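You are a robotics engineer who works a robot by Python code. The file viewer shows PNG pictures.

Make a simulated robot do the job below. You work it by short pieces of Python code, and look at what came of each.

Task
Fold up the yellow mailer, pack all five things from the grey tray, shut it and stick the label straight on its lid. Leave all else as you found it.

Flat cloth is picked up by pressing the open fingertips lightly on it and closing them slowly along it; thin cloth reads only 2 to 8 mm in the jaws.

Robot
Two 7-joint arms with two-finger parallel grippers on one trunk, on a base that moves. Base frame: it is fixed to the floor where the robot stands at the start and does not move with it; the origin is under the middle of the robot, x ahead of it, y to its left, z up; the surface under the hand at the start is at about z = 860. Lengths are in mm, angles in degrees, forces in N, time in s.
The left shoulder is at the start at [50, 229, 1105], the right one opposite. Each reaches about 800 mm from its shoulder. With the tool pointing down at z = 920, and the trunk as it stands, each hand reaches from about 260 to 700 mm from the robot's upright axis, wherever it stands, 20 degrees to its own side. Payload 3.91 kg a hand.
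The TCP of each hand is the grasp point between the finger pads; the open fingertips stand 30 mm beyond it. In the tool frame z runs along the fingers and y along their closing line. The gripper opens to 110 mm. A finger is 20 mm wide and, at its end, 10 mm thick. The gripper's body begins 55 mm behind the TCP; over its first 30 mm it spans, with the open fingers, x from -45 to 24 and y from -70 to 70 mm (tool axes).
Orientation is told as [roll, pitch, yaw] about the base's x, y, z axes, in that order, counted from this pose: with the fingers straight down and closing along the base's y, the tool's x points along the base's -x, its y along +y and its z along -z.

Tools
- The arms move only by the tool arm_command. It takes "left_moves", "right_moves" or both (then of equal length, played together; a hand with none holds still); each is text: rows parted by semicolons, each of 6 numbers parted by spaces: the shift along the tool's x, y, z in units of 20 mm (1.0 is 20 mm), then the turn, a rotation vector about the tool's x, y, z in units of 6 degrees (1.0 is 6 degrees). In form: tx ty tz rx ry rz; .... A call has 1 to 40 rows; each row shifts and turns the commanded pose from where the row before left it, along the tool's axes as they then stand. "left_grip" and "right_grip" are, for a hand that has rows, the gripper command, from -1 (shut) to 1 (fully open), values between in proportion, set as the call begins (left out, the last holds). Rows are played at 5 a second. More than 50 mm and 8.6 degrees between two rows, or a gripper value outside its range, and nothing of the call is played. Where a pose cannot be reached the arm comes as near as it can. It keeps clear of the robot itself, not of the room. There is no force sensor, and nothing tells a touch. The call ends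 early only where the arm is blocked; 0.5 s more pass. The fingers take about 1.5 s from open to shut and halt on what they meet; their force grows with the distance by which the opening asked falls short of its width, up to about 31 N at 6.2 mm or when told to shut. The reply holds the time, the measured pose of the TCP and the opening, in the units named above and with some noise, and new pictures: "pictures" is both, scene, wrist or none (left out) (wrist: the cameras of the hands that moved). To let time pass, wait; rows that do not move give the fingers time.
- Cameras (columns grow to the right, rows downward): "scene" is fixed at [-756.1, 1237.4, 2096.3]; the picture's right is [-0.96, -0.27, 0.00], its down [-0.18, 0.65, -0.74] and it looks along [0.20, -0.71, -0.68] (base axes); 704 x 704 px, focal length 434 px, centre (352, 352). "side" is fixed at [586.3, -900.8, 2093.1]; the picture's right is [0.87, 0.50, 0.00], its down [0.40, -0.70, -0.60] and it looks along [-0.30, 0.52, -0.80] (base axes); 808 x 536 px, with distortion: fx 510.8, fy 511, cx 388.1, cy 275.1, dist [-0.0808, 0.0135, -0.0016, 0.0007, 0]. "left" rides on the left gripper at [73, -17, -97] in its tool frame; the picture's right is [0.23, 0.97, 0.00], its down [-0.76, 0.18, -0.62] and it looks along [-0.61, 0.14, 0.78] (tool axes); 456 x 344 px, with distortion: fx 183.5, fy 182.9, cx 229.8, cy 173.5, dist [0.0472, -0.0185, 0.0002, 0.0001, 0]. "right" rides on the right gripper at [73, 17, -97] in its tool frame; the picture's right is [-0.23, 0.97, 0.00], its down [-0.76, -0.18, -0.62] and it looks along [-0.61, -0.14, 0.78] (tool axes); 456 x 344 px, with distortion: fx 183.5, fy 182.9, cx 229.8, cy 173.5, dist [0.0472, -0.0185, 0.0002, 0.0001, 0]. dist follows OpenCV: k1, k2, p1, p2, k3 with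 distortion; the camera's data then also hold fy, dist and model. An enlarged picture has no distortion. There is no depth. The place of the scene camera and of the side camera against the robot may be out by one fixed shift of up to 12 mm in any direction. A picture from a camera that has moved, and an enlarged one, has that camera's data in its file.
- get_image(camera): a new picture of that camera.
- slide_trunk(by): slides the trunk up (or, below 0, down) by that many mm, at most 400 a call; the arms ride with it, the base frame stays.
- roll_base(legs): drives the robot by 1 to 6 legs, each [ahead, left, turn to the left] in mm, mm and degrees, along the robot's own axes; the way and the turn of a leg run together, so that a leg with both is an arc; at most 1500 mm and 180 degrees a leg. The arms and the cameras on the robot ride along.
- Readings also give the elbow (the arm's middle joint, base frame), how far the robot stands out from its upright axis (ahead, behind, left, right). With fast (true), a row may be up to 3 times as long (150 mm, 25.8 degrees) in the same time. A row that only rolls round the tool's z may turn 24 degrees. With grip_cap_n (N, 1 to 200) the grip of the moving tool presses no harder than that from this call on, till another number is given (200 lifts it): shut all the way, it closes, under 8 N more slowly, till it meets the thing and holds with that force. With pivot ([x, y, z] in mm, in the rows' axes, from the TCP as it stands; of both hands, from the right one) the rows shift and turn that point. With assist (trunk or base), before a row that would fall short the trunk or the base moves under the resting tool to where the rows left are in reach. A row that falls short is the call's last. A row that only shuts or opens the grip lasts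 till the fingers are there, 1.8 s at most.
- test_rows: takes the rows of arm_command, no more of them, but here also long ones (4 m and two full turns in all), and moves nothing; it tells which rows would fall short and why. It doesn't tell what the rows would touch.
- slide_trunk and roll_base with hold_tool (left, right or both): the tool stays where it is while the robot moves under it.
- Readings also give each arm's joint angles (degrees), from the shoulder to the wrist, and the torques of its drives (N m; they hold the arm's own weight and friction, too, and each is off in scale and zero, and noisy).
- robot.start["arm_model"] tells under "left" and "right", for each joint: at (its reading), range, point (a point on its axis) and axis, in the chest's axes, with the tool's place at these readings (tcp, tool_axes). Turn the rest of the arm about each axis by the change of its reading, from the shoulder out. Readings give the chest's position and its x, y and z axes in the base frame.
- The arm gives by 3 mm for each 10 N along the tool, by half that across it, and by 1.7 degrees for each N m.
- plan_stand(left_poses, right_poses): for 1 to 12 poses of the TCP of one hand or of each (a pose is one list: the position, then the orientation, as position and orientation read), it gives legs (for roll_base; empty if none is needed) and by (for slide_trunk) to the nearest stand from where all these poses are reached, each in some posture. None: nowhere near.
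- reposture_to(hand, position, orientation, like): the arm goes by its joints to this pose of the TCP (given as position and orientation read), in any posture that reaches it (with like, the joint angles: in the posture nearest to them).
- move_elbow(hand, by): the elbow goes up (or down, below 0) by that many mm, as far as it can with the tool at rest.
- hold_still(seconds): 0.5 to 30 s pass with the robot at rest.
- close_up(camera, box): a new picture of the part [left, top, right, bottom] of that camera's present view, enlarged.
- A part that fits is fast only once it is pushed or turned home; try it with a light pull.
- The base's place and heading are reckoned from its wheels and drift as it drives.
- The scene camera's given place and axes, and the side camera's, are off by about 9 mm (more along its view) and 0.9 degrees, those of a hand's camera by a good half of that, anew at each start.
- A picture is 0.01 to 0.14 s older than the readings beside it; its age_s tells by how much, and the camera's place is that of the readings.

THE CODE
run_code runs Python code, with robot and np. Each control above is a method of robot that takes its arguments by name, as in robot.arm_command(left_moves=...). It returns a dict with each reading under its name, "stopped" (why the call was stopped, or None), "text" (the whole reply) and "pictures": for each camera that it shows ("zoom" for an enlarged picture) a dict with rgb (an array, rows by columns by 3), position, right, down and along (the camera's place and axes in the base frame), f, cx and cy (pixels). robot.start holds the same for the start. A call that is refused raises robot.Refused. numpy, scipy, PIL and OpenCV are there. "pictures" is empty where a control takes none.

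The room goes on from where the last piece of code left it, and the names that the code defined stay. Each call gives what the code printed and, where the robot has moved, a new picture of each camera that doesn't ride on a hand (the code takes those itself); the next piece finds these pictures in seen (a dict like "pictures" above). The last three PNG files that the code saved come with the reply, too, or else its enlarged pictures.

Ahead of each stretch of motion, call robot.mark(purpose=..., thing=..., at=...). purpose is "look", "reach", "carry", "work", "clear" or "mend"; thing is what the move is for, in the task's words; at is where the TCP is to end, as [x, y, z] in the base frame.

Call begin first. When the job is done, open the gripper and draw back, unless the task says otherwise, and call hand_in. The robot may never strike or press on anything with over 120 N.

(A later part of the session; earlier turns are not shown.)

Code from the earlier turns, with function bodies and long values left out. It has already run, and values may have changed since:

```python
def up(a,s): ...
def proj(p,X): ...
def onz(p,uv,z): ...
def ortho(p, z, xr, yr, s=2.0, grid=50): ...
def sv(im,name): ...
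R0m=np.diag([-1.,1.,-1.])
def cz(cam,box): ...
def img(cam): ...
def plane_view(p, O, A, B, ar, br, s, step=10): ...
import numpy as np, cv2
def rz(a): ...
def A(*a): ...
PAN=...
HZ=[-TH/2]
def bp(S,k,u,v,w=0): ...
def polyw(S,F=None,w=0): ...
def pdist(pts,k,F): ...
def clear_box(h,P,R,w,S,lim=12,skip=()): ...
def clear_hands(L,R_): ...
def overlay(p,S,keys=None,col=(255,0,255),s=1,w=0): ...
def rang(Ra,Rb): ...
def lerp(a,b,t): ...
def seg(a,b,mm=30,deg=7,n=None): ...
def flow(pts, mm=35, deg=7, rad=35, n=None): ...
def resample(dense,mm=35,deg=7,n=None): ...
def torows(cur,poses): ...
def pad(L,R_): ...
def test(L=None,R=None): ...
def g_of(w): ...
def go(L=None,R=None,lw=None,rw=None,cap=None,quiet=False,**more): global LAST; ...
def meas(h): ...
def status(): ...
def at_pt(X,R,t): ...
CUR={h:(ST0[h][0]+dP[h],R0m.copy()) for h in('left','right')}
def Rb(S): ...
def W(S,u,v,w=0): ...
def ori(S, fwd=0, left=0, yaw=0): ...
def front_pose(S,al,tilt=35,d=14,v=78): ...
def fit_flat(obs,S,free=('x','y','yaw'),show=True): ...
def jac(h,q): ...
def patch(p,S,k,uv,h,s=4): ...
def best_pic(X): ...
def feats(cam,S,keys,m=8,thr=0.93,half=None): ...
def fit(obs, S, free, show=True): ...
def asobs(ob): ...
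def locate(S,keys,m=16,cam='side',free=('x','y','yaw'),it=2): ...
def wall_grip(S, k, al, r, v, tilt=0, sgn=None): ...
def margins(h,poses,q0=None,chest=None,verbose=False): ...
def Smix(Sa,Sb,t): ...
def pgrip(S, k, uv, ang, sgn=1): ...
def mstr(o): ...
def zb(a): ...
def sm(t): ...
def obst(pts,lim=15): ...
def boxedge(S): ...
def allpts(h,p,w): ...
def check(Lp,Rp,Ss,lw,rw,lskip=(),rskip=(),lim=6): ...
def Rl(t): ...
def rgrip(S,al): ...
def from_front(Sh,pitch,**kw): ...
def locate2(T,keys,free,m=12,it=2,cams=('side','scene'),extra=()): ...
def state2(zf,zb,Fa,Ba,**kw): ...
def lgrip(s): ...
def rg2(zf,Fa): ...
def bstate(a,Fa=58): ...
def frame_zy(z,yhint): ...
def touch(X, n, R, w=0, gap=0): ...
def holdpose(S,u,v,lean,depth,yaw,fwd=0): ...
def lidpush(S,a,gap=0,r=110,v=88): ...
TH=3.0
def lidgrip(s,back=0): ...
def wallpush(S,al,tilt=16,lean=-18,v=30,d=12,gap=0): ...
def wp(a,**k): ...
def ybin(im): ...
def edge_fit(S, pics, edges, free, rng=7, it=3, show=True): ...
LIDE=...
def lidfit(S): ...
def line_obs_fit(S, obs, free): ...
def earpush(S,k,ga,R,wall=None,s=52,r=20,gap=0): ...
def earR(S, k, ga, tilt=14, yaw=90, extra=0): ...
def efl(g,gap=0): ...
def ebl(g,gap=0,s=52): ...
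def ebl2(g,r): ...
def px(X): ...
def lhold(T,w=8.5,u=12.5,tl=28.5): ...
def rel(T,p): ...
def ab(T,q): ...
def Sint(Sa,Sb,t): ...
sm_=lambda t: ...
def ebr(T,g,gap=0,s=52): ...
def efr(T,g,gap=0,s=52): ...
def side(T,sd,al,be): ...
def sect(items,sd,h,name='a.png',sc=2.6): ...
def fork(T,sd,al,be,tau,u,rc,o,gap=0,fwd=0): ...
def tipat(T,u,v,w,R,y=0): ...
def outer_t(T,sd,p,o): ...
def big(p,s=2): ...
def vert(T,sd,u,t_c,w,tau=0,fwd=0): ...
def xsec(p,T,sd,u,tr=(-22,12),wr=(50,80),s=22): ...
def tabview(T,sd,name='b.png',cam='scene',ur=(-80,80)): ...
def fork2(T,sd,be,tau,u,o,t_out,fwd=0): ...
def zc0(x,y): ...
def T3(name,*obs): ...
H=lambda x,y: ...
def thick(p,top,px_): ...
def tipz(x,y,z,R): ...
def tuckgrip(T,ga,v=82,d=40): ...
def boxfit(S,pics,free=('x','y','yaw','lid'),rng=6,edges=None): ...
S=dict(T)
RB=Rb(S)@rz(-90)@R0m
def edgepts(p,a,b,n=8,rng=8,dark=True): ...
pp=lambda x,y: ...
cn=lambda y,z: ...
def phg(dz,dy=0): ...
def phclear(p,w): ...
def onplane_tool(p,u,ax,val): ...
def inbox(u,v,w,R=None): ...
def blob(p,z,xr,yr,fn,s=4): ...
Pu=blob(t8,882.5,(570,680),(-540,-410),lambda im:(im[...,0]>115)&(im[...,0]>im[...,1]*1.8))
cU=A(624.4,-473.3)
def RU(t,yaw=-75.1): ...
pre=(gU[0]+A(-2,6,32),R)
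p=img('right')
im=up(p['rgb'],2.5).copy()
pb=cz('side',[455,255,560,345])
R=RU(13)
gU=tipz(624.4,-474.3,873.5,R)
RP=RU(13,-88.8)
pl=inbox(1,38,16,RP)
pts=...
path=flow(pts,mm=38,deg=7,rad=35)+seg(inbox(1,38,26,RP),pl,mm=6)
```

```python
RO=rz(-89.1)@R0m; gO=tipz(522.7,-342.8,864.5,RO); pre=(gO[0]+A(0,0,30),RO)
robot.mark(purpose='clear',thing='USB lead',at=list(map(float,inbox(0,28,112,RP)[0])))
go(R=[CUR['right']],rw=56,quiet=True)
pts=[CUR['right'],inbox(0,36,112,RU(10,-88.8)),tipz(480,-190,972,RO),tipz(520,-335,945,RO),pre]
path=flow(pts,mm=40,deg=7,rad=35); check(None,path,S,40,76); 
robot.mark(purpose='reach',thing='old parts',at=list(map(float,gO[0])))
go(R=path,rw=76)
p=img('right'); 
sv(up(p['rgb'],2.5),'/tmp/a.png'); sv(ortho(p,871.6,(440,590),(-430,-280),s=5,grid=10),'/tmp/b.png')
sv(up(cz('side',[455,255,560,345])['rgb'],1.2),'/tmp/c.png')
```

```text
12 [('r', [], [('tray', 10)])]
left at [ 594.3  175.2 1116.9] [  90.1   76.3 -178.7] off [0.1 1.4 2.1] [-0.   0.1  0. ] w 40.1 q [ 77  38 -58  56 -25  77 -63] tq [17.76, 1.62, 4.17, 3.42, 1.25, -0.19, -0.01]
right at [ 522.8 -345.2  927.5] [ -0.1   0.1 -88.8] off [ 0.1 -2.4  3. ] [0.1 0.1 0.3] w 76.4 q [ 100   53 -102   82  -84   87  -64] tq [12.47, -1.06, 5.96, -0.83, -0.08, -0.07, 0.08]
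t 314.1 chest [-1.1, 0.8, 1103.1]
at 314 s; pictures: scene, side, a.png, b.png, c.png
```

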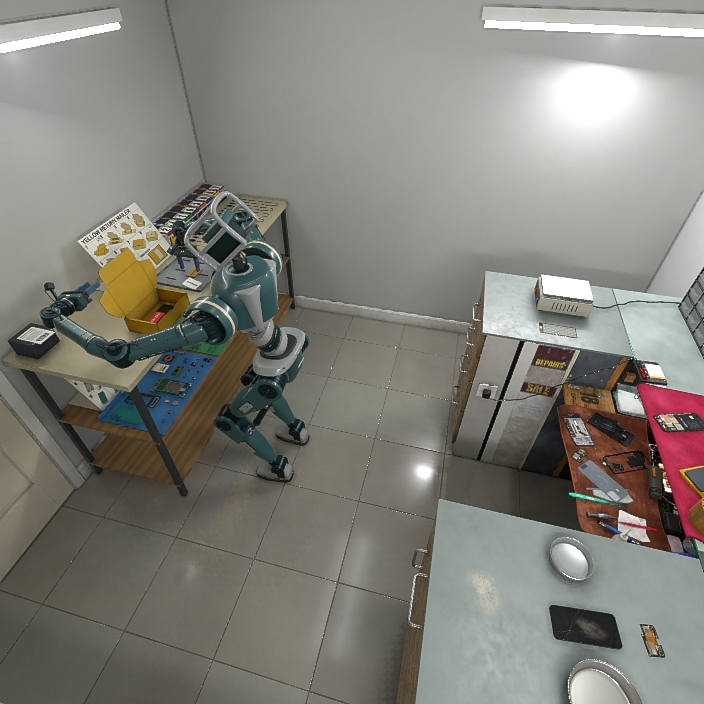

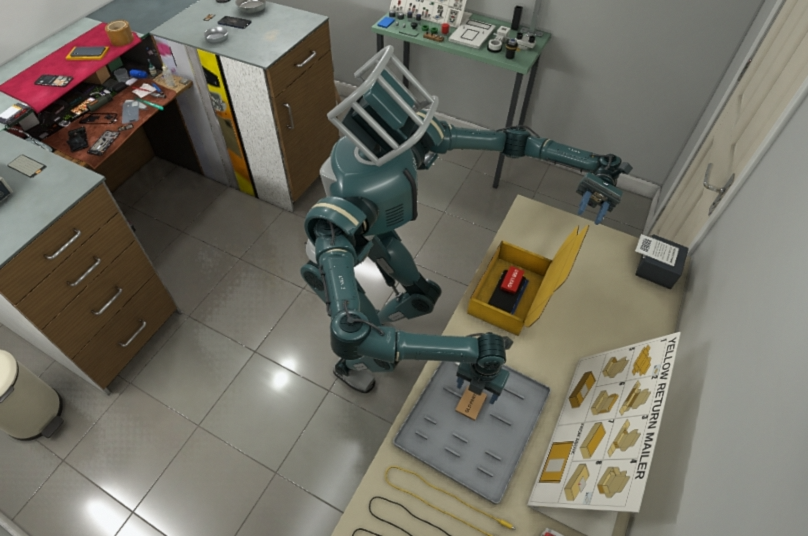

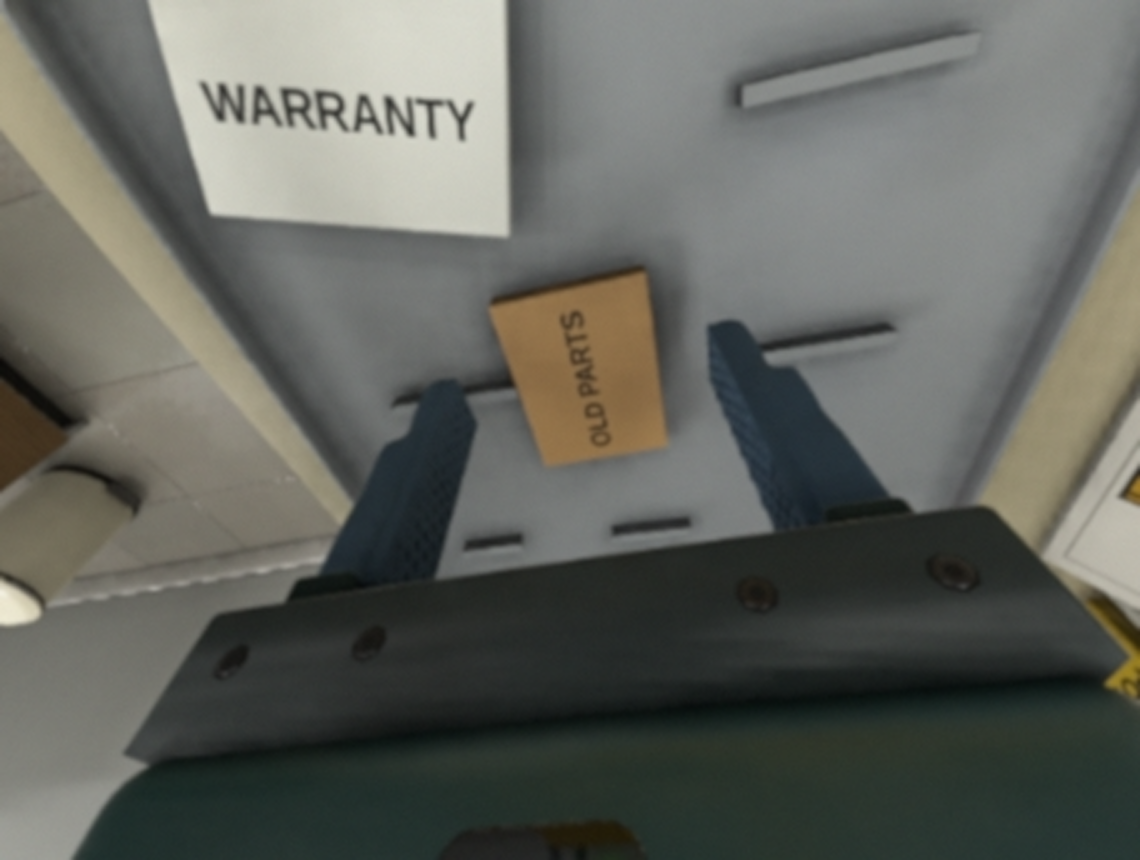

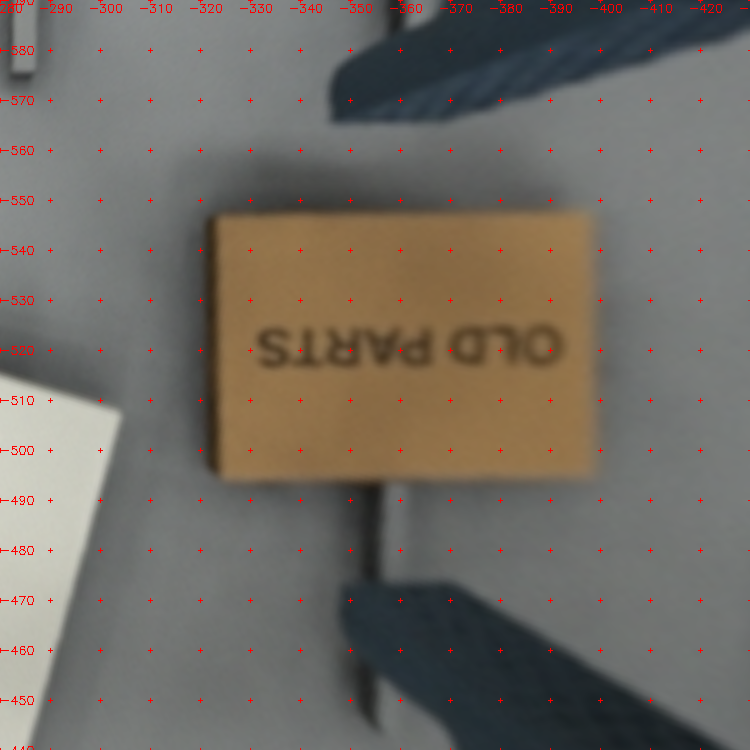

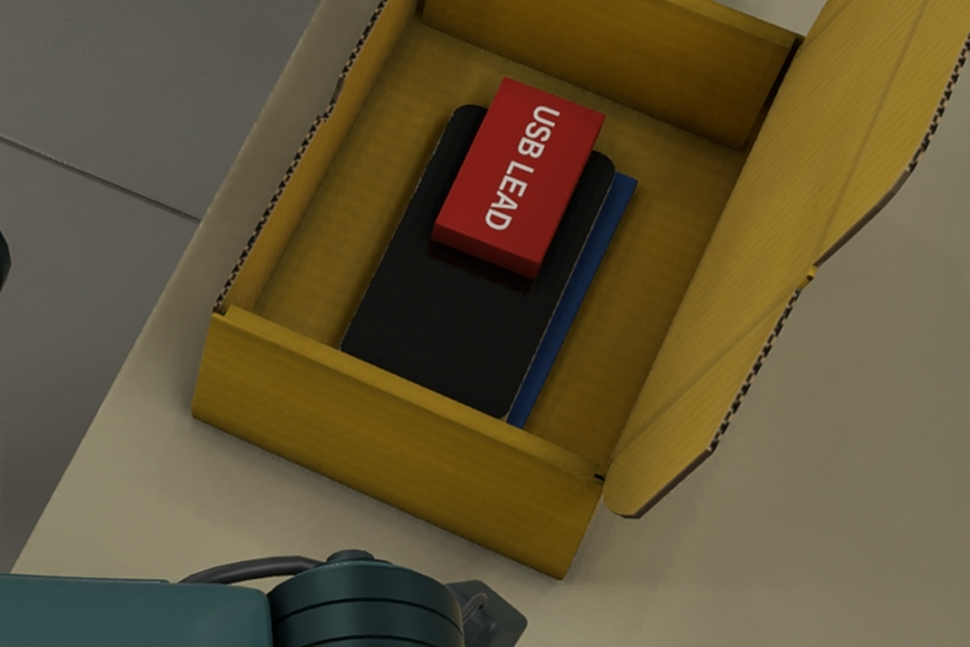

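```python
gO=tipz(521.5,-340.8,863.2,RO)
go(R=[lerp(CUR['right'],gO,0.55),lerp(CUR['right'],gO,0.9),gO],quiet=True)
print(meas('right')[0])
if meas('right')[0][2]<897.5:
    go(R=[gO],rw=0,cap=15)
sv(up(img('right')['rgb'],2),'/tmp/a.png')
```

```text
[ 521.9 -342.6  894.3]
left at [ 594.4  175.5 1117. ] [  90.3   76.3 -178.7] off [0.2 1.7 2.2] [-0.1  0.1 -0.2] w 40.1 q [ 77  38 -58  56 -25  77 -62] tq [17.93, 1.88, 4.48, 3.6, 1.28, -0.2, 0.07]
right at [ 521.4 -342.7  894.3] [  0.   -0.1 -88.9] off [-0.1 -1.9  1.1] [-0.1 -0.   0.2] w 53.0 q [  99   53 -106   82  -83   82  -63] tq [11.48, -1.35, 5.24, -0.91, -0.06, -0.04, 0.07]
t 316.6 chest [0.0, -0.3, 1097.8]
at 317 s; pictures: scene, side, a.png
```

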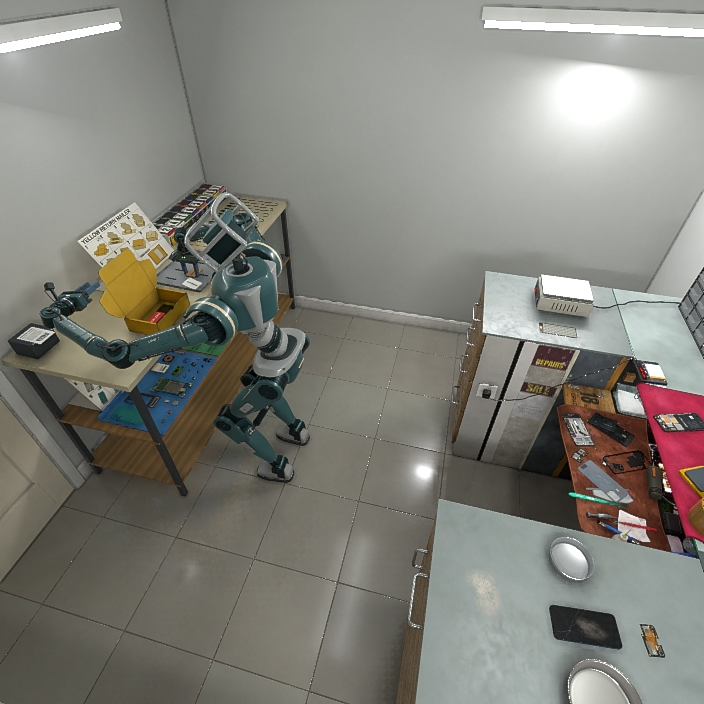

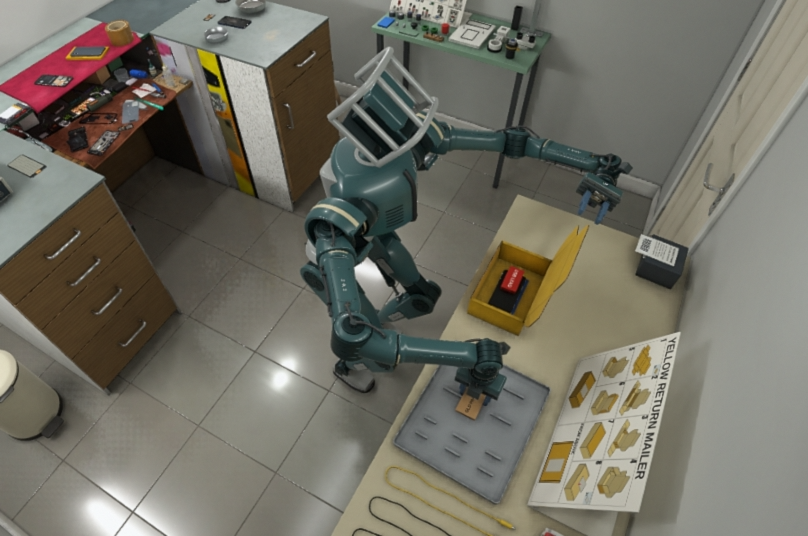

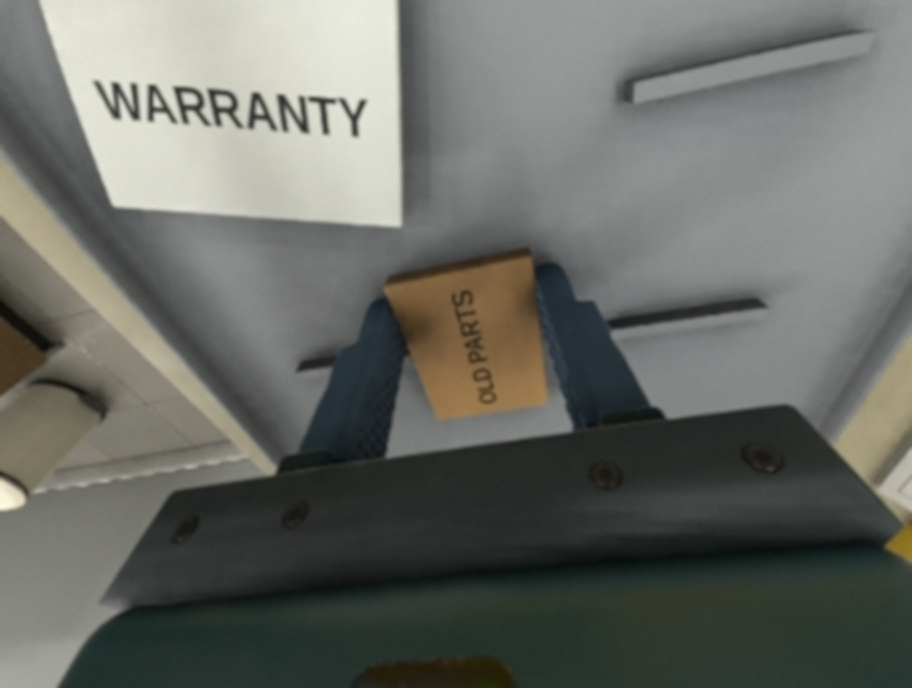

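```python
pl=inbox(1,-30,14.5)
pts=[CUR['right'],(gO[0]+A(1.5,0,55),RO),tipz(505,-290,965,RO),tipz(476,-185,980,RB),inbox(0,-30,118),inbox(1,-30,60),inbox(1,-30,25)]
path=flow(pts,mm=36,deg=7,rad=30)+seg(inbox(1,-30,25),pl,mm=6)
check(None,path,S,40,54)
# clearance of the carried item over the right wall
for P,R in path:
    c=(np.array([P+A(0,dy,-31) for dy in (19,-57)])-W(S,0,0))@Rb(S)
    if c[1,1]<-105 and c[0,1]>-125: print(c.round()[:,1:].ravel(),end=' ')
robot.mark(purpose='carry',thing='old parts',at=list(map(float,pl[0])))
go(R=path)
sv(up(img('right')['rgb'],2),'/tmp/a.png')
sv(up(cz('side',[455,255,560,345])['rgb'],1.2),'/tmp/c.png')
t9=cz('side',[440,335,505,395]); sv(t9['rgb'],'/tmp/b.png')
```

```text
[-109.  117. -185.  117.] [ -73.  117. -149.  117.] [ -37.  117. -113.  117.] left at [ 594.5  175.5 1117.3] [  90.1   76.4 -178.7] off [0.3 1.7 2.5] [-0.  0.  0.] w 40.1 q [ 77  38 -58  56 -25  77 -63] tq [17.52, 1.21, 4.27, 3.79, 1.28, -0.19, -0.04]
right at [475.6 -31.2 908.2] [  0.1  -0.1 -88.9] off [ 0.2 -0.5  1.6] [-0.1 -0.1 -0.1] w 53.0 q [ 100   17 -104   88  -80   79  -22] tq [12.16, 0.09, 4.96, -1.58, -0.12, 0.04, 0.01]
t 319.9 chest [0.4, 0.7, 1103.3]
at 320 s; pictures: scene, side, a.png, c.png, b.png
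```

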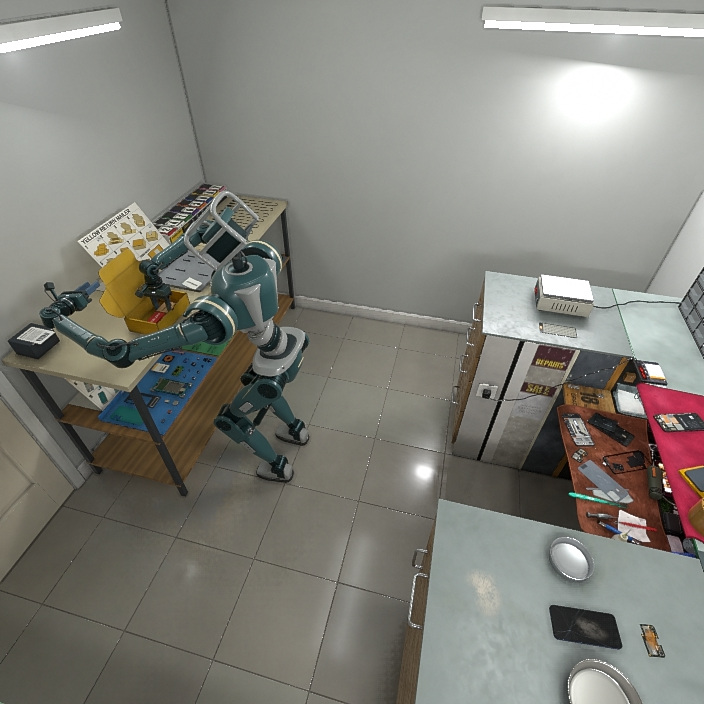

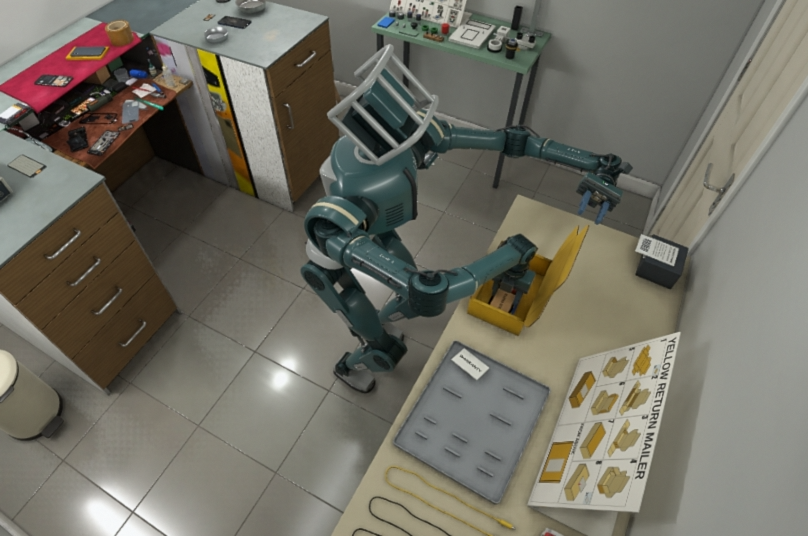

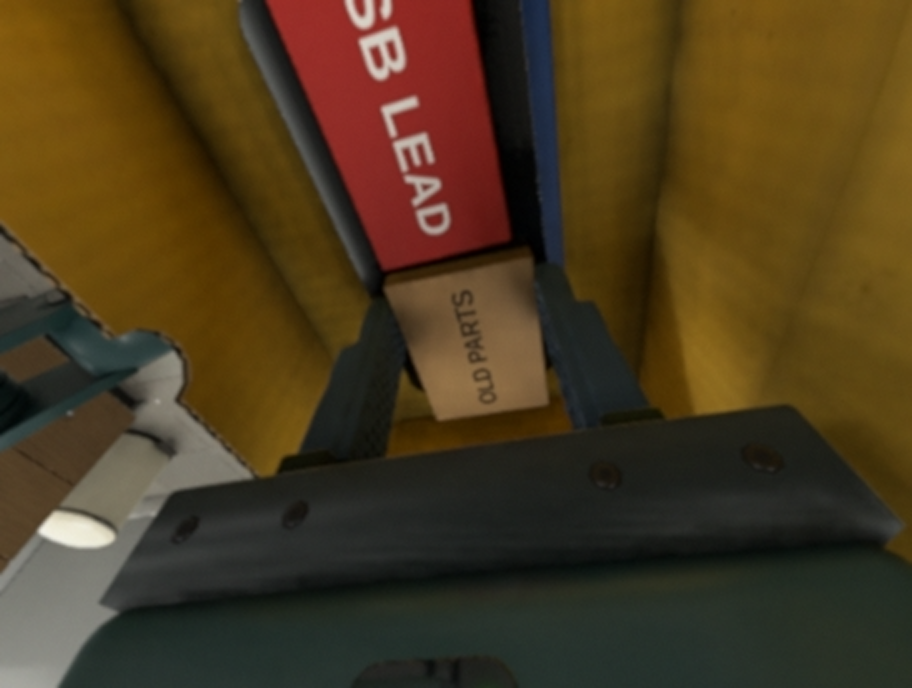

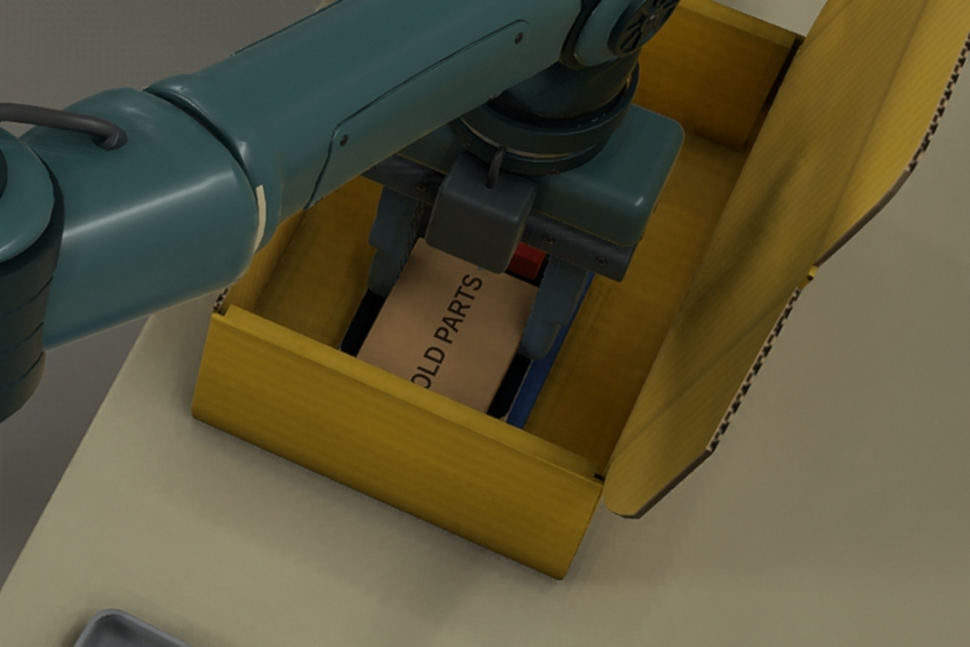

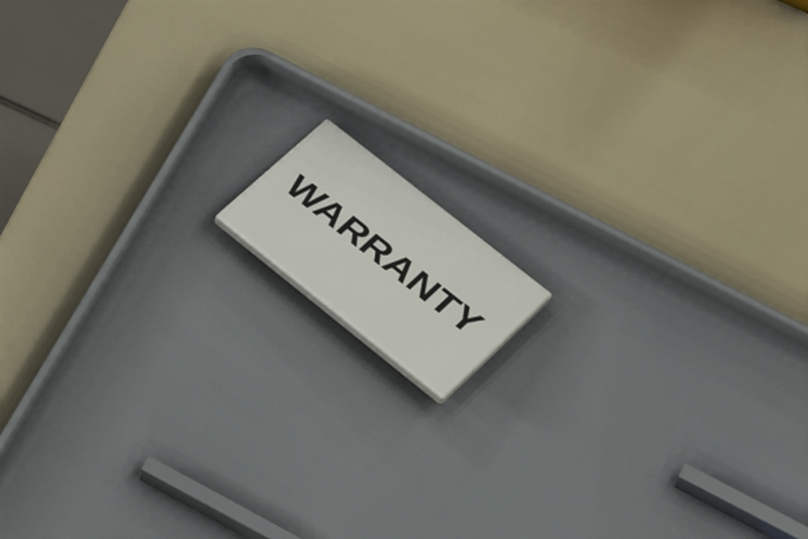

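```python
Pw=np.array([onz(t9,uv,z) for uv,z in (((327,119),867.8),((551,295),869.8),((440,399),879.3),((216,217),874.9))]); print(Pw.round(1),Pw.mean(0).round(1))
ax=(Pw[1]+Pw[2]-Pw[0]-Pw[3]); yawW=np.degrees(np.arctan2(ax[1],ax[0]))-90; print(yawW,np.linalg.norm(ax)/2)
RW=RU(9.5,yawW); cW=Pw.mean(0)+A(0,-2,0)
gW=at_pt(cW+RW[:,2]*6.5,RW,(0,0,30)); pre=(gW[0]-RW[:,2]*30,RW)
robot.mark(purpose='clear',thing='old parts',at=list(map(float,inbox(0,-32,112)[0])))
go(R=[CUR['right']],rw=66,quiet=True)
pts=[CUR['right'],inbox(0,-30,112),tipz(476,-180,972,RU(4,-95)),(pre[0]-RW[:,2]*45,RW),pre]
path=flow(pts,mm=36,deg=7,rad=35); check(None,path,S,40,102); 
robot.mark(purpose='reach',thing='warranty card',at=list(map(float,gW[0])))
go(R=path,rw=101)
p=img('right'); im=up(p['rgb'],2.5).copy()
for c in Pw:
    q=proj(p,c+A(0,-2,0))*2.5; cv2.circle(im,(int(q[0]),int(q[1])),3,(0,255,0),-1)
sv(im,'/tmp/a.png'); sv(ortho(p,874,(395,550),(-330,-200),s=5,grid=10),'/tmp/b.png')
sv(up(cz('side',[455,255,560,345])['rgb'],1.2),'/tmp/c.png')
```

```text
[[ 440.8 -228.2  867.8]
 [ 522.6 -249.6  869.8]
 [ 508.3 -300.7  879.3]
 [ 426.8 -278.1  874.9]] [ 474.6 -264.2  873. ]
-105.05897379786127 84.62529041332208
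9 [('r', [], [('tray', 10)])]
left at [ 594.5  175.4 1117. ] [  90.1   76.4 -178.7] off [0.3 1.6 2.2] [-0.  0.  0.] w 40.1 q [ 76  38 -58  56 -25  77 -63] tq [17.77, 1.81, 3.91, 3.6, 1.28, -0.15, 0.02]
right at [ 476.2 -260.6  924.2] [  -0.3   -9.8 -104.8] off [-0.7 -3.  -1.5] [-0.2  0.4  0.2] w 100.9 q [ 105   46 -110   97  -85   89  -26] tq [12.65, -0.97, 6.15, -1.14, -0.09, 0.17, 0.04]
t 323.0 chest [0.2, -0.6, 1107.1]
at 323 s; pictures: scene, side, a.png, b.png, c.png
```

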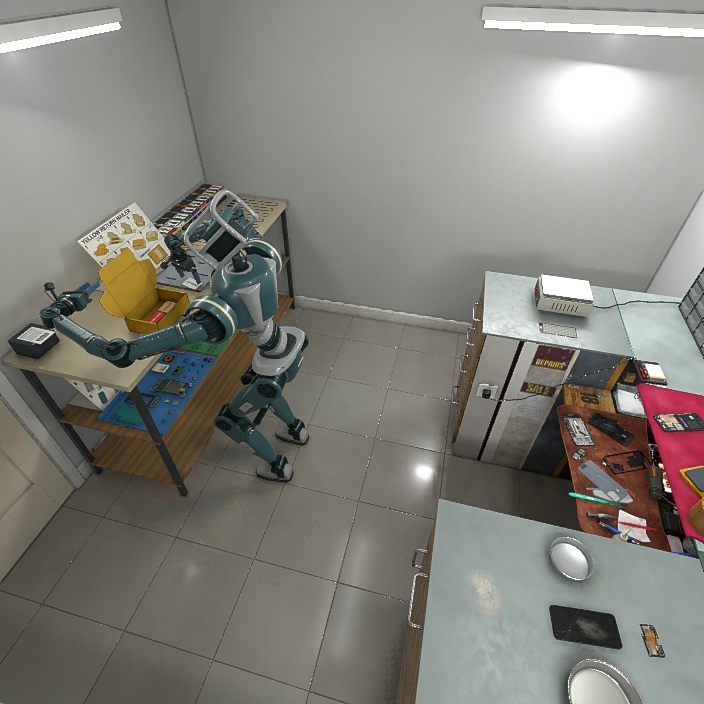

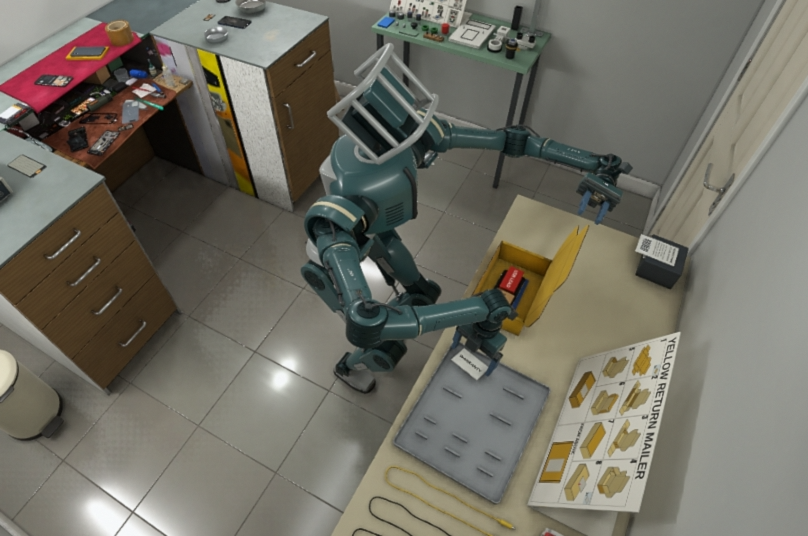

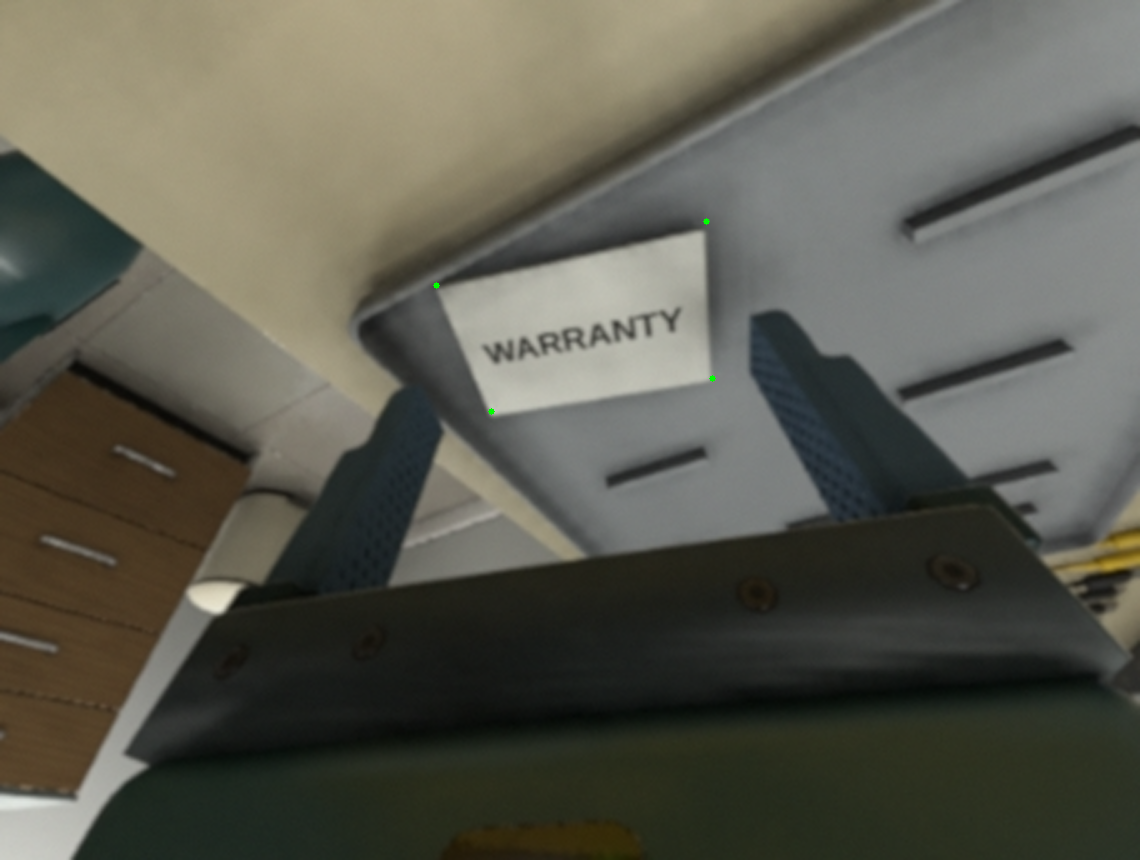

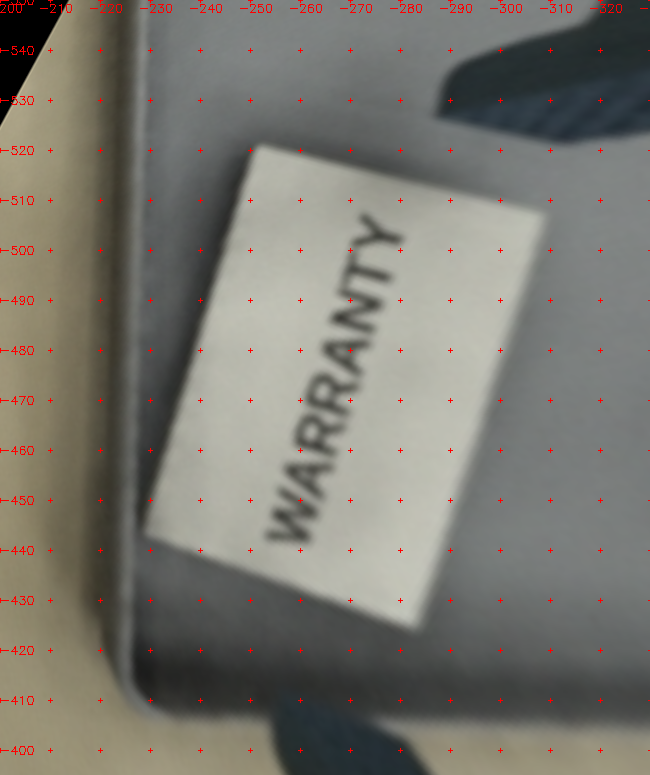

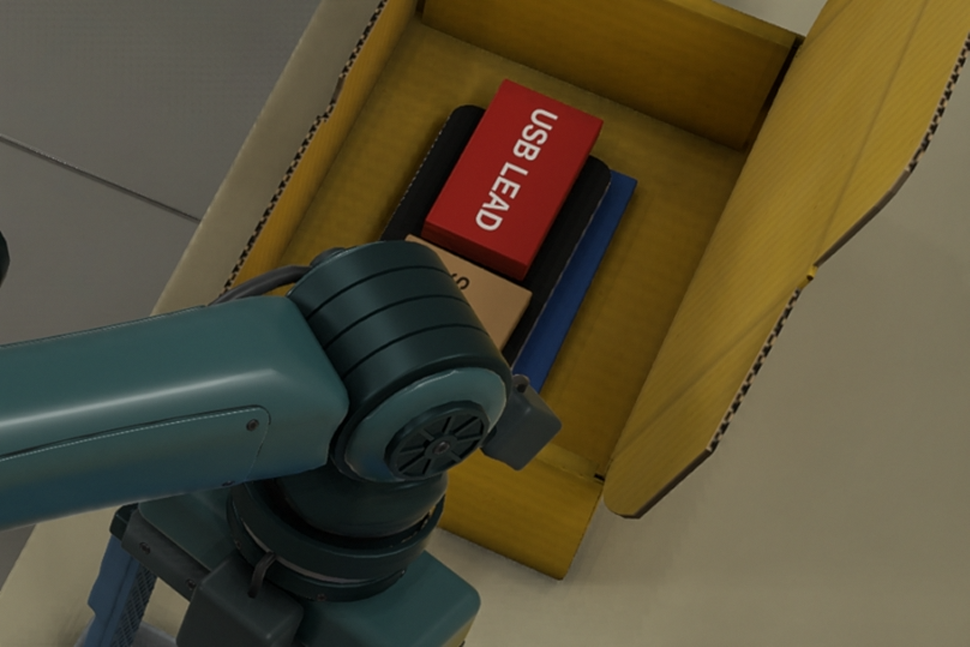

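```python
gW2=(gW[0]+A(0.8,0.5,0),RW)
go(R=[lerp(CUR['right'],gW2,0.55),lerp(CUR['right'],gW2,0.9),gW2],quiet=True)
d=meas('right')[0]-gW2[0]; print(d)
if abs(d[2])<2.6:
    go(R=[gW2],rw=0,cap=12)
sv(up(img('right')['rgb'],2),'/tmp/a.png')
```

```text
[-0.52 -1.48 -0.73]
left at [ 594.6  175.4 1116.9] [  90.1   76.4 -178.7] off [0.4 1.6 2.1] [-0.  0.  0.] w 40.1 q [ 76  38 -58  56 -25  77 -63] tq [17.98, 1.57, 4.25, 3.9, 1.28, -0.23, 0.02]
right at [ 475.7 -263.5  895.3] [  -0.1   -9.6 -104.8] off [-0.7 -1.6 -0.8] [-0.1  0.1  0.2] w 85.4 q [ 102   46 -111   97  -87   86  -26] tq [11.98, -1.16, 6.06, -1.38, -0.08, 0.18, 0.04]
t 325.0 chest [0.3, -0.6, 1107.1]
at 325 s; pictures: scene, side, a.png
```

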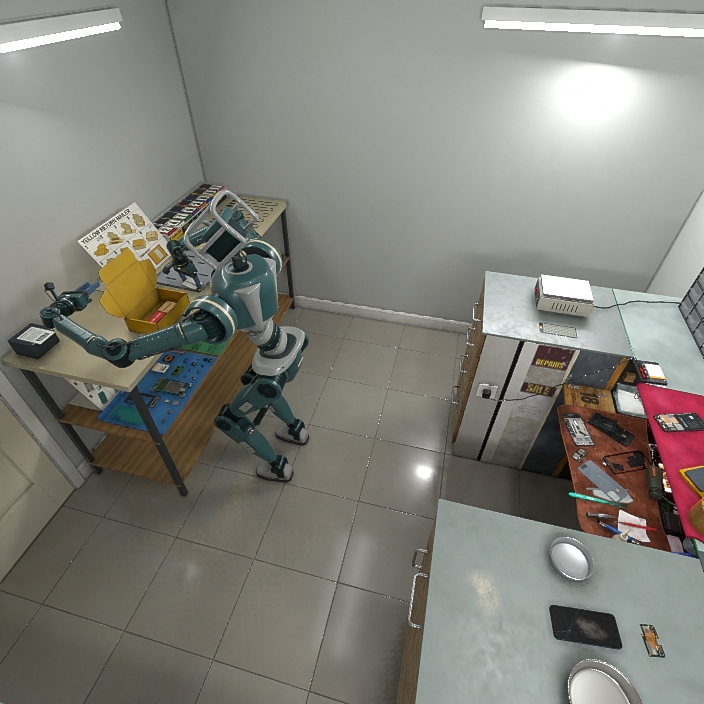

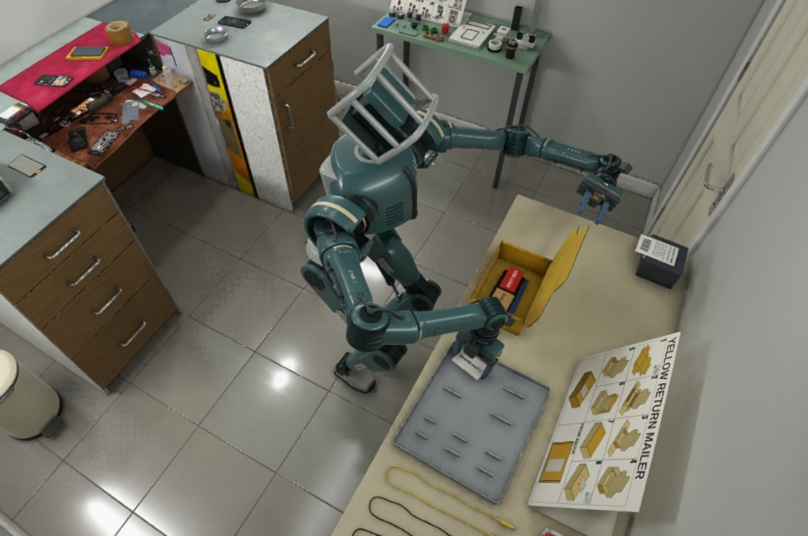

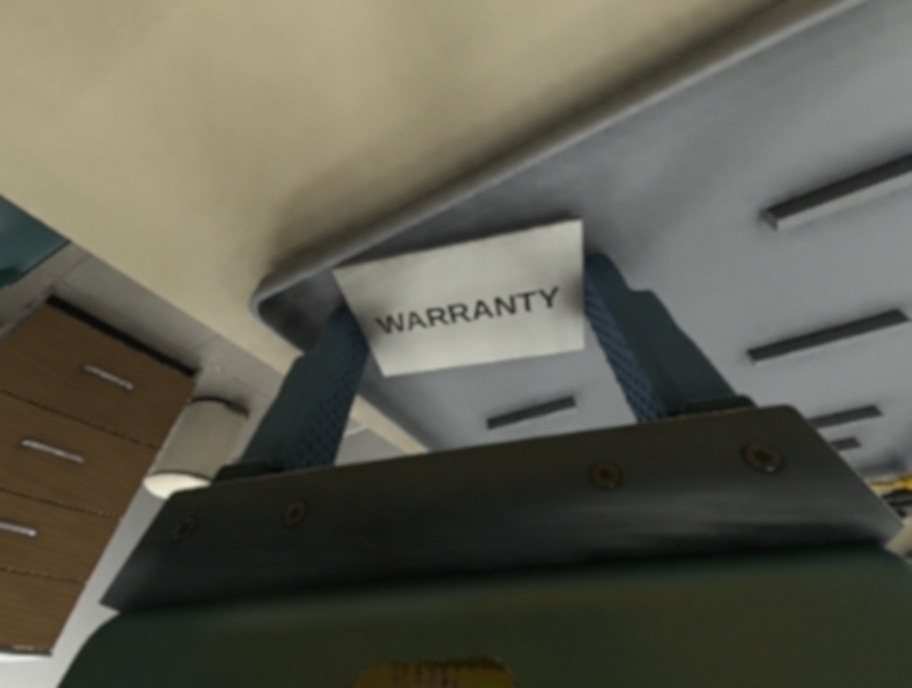

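```python
pl=inbox(-2,-47,19)
pts=[CUR['right'],(gW2[0]+A(0,-3,45),RW),tipz(474,-235,972,RU(5,-97)),tipz(474,-170,980,RB),inbox(-2,-47,118),inbox(-2,-47,60),inbox(-2,-47,29)]
path=flow(pts,mm=34,deg=7,rad=30)+seg(inbox(-2,-47,29),pl,mm=6)
check(None,path,S,40,86)
robot.mark(purpose='carry',thing='warranty card',at=list(map(float,pl[0])))
go(R=path)
sv(up(img('right')['rgb'],2),'/tmp/a.png')
sv(up(cz('side',[455,255,560,345])['rgb'],1.2),'/tmp/c.png')
```

```text
0 [('r', [], [('tray', 15)])]
left at [ 594.3  175.4 1117.3] [  90.1   76.4 -178.7] off [0.1 1.6 2.5] [-0.  0.  0.] w 40.1 q [ 76  38 -58  56 -25  77 -63] tq [17.96, 1.52, 4.08, 3.86, 1.3, -0.23, 0.03]
right at [471.1 -49.6 912.5] [ -0.2   0.  -88.9] off [-1.7 -1.8  1.4] [-0.   0.2 -0.1] w 85.4 q [ 101   20 -105   90  -79   79  -23] tq [11.49, -0.18, 4.73, -1.72, -0.24, -0.24, 0.02]
t 327.8 chest [0.1, -0.2, 1104.1]
at 328 s; pictures: scene, side, a.png, c.png
```

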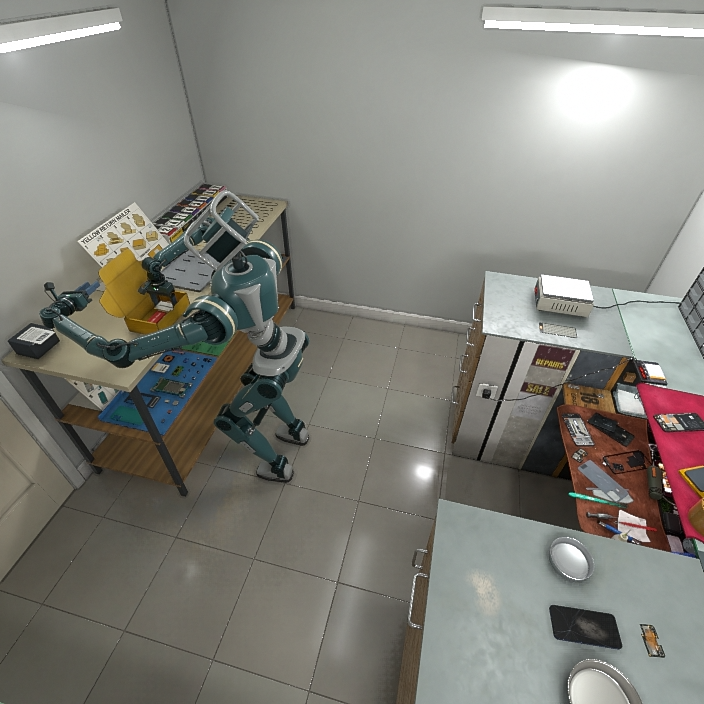

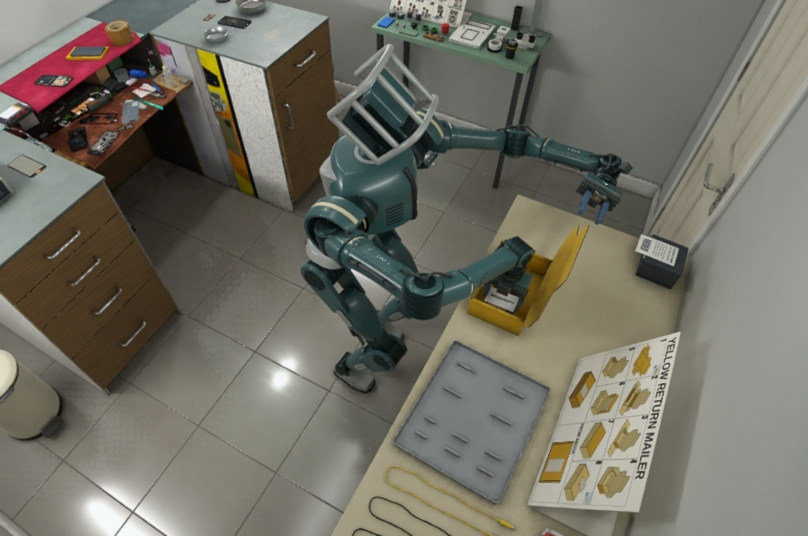

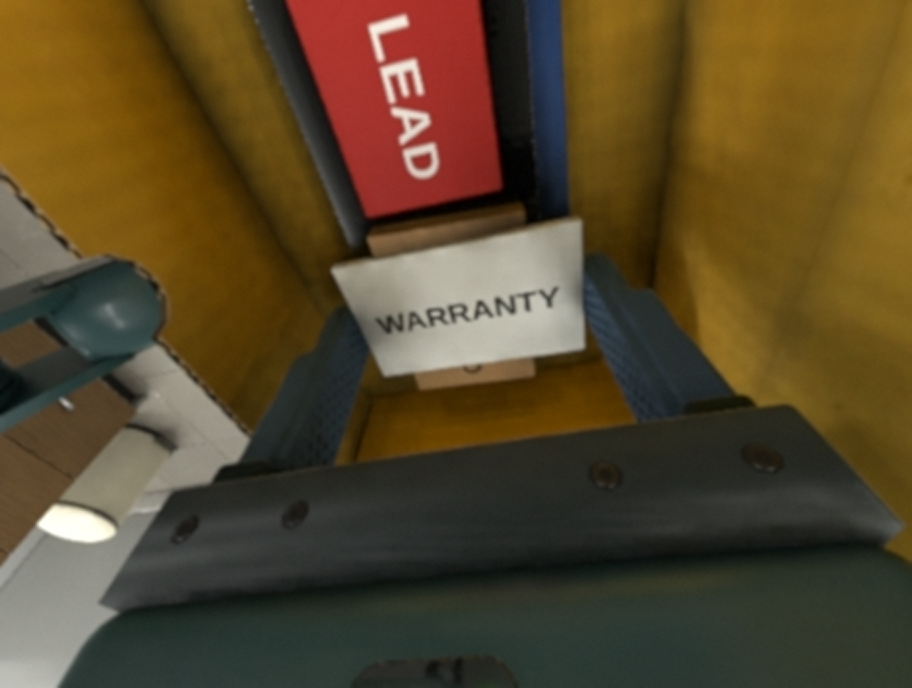

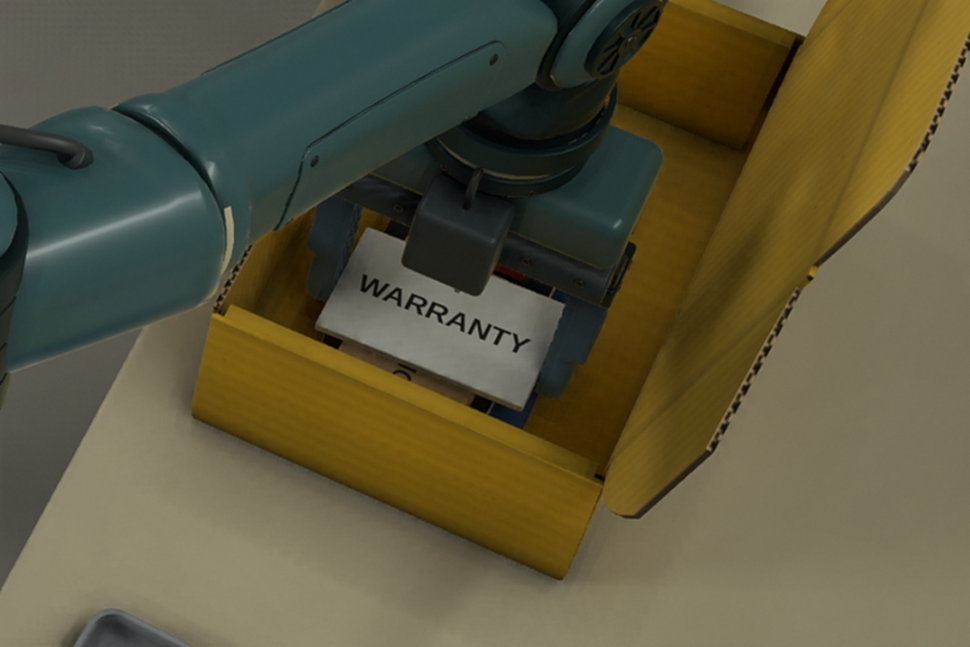

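```python
for k in ('B','F','lid','tuck','dL','dR','iL','sL'): print(k,PAN[k])
print(TH,HZ)
print(LIDE)
S=boxfit(S,[cz('side',[455,215,600,345]),cz('scene',[90,245,200,345])],free=('x','y','yaw','lid'))
a=cz('side',[455,215,600,345]); b=cz('scene',[90,245,200,345])
sv(overlay(a,S,['lid','tuck','dL','dR','F','B','sL','sR'],s=1.4),'/tmp/a.png'); sv(overlay(b,S,['lid','tuck','dL','dR','F','B','sL','sR'],s=1.4),'/tmp/b.png')
```

```text
B ('base', (76.0, 0), (0, -1), [(76.0, -114.2), (76.0, 114.2), (147.0, 114.2), (147.0, -114.2)])
F ('base', (-76.0, 0), (0, 1), [(-76.0, -114.2), (-76.0, 114.2), (-147.0, 114.2), (-147.0, -114.2)])
lid ('B', (147.0, 0), (0, -1), [(147.0, -107.0), (147.0, 107.0), (295.5, 108.5), (295.5, -108.5)])
tuck ('lid', (295.5, 0), (0, -1), [(295.5, -104.5), (295.5, 104.5), (340, 104.5), (353, 98), (360.5, 84), (360.5, -84), (353, -98), (340, -104.5)])
dL ('lid', (0, 107.0), (1, 0), [(149.5, 107.0), (152, 117), (157, 127), (167, 140), (181, 152), (197, 162), (212, 170), (265, 170), (289, 107.0)])
dR ('lid', (0, -107.0), (-1, 0), [(149.5, -107.0), (152, -117), (157, -127), (167, -140), (181, -152), (197, -162), (212, -170), (265, -170), (289, -107.0)])
iL ('sL', (0, 195.0), (1, 0), [(-73.2, 195.0), (-70.2, 263.5), (-55, 263.5), (-53, 266.5), (-28, 266.5), (-26, 263.5), (26, 263.5), (28, 266.5), (53, 266.5), (55, 263.5), (70.2, 263.5), (73.2, 195.0)])
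sL ('oL', (0, 189.0), (1, 0), [(-73.3, 189.0), (-73.3, 195.0), (73.3, 195.0), (73.3, 189.0)])
3.0 [-1.5]
[('tuck', 4, 5), ('tuck', 1, 2), ('tuck', 7, 0), ('dR', 6, 7), ('dR', 7, 8), ('dL', 6, 7), ('dL', 7, 8), ('eBR', 2, 3), ('eBR', 3, 4), ('eBL', 2, 3), ('eBL', 3, 4)]
{'x': 474.9, 'y': -0.3, 'yaw': 0.9, 'lid': -10.2} n 107 rms 1.33
at 328 s; pictures: a.png, b.png
```

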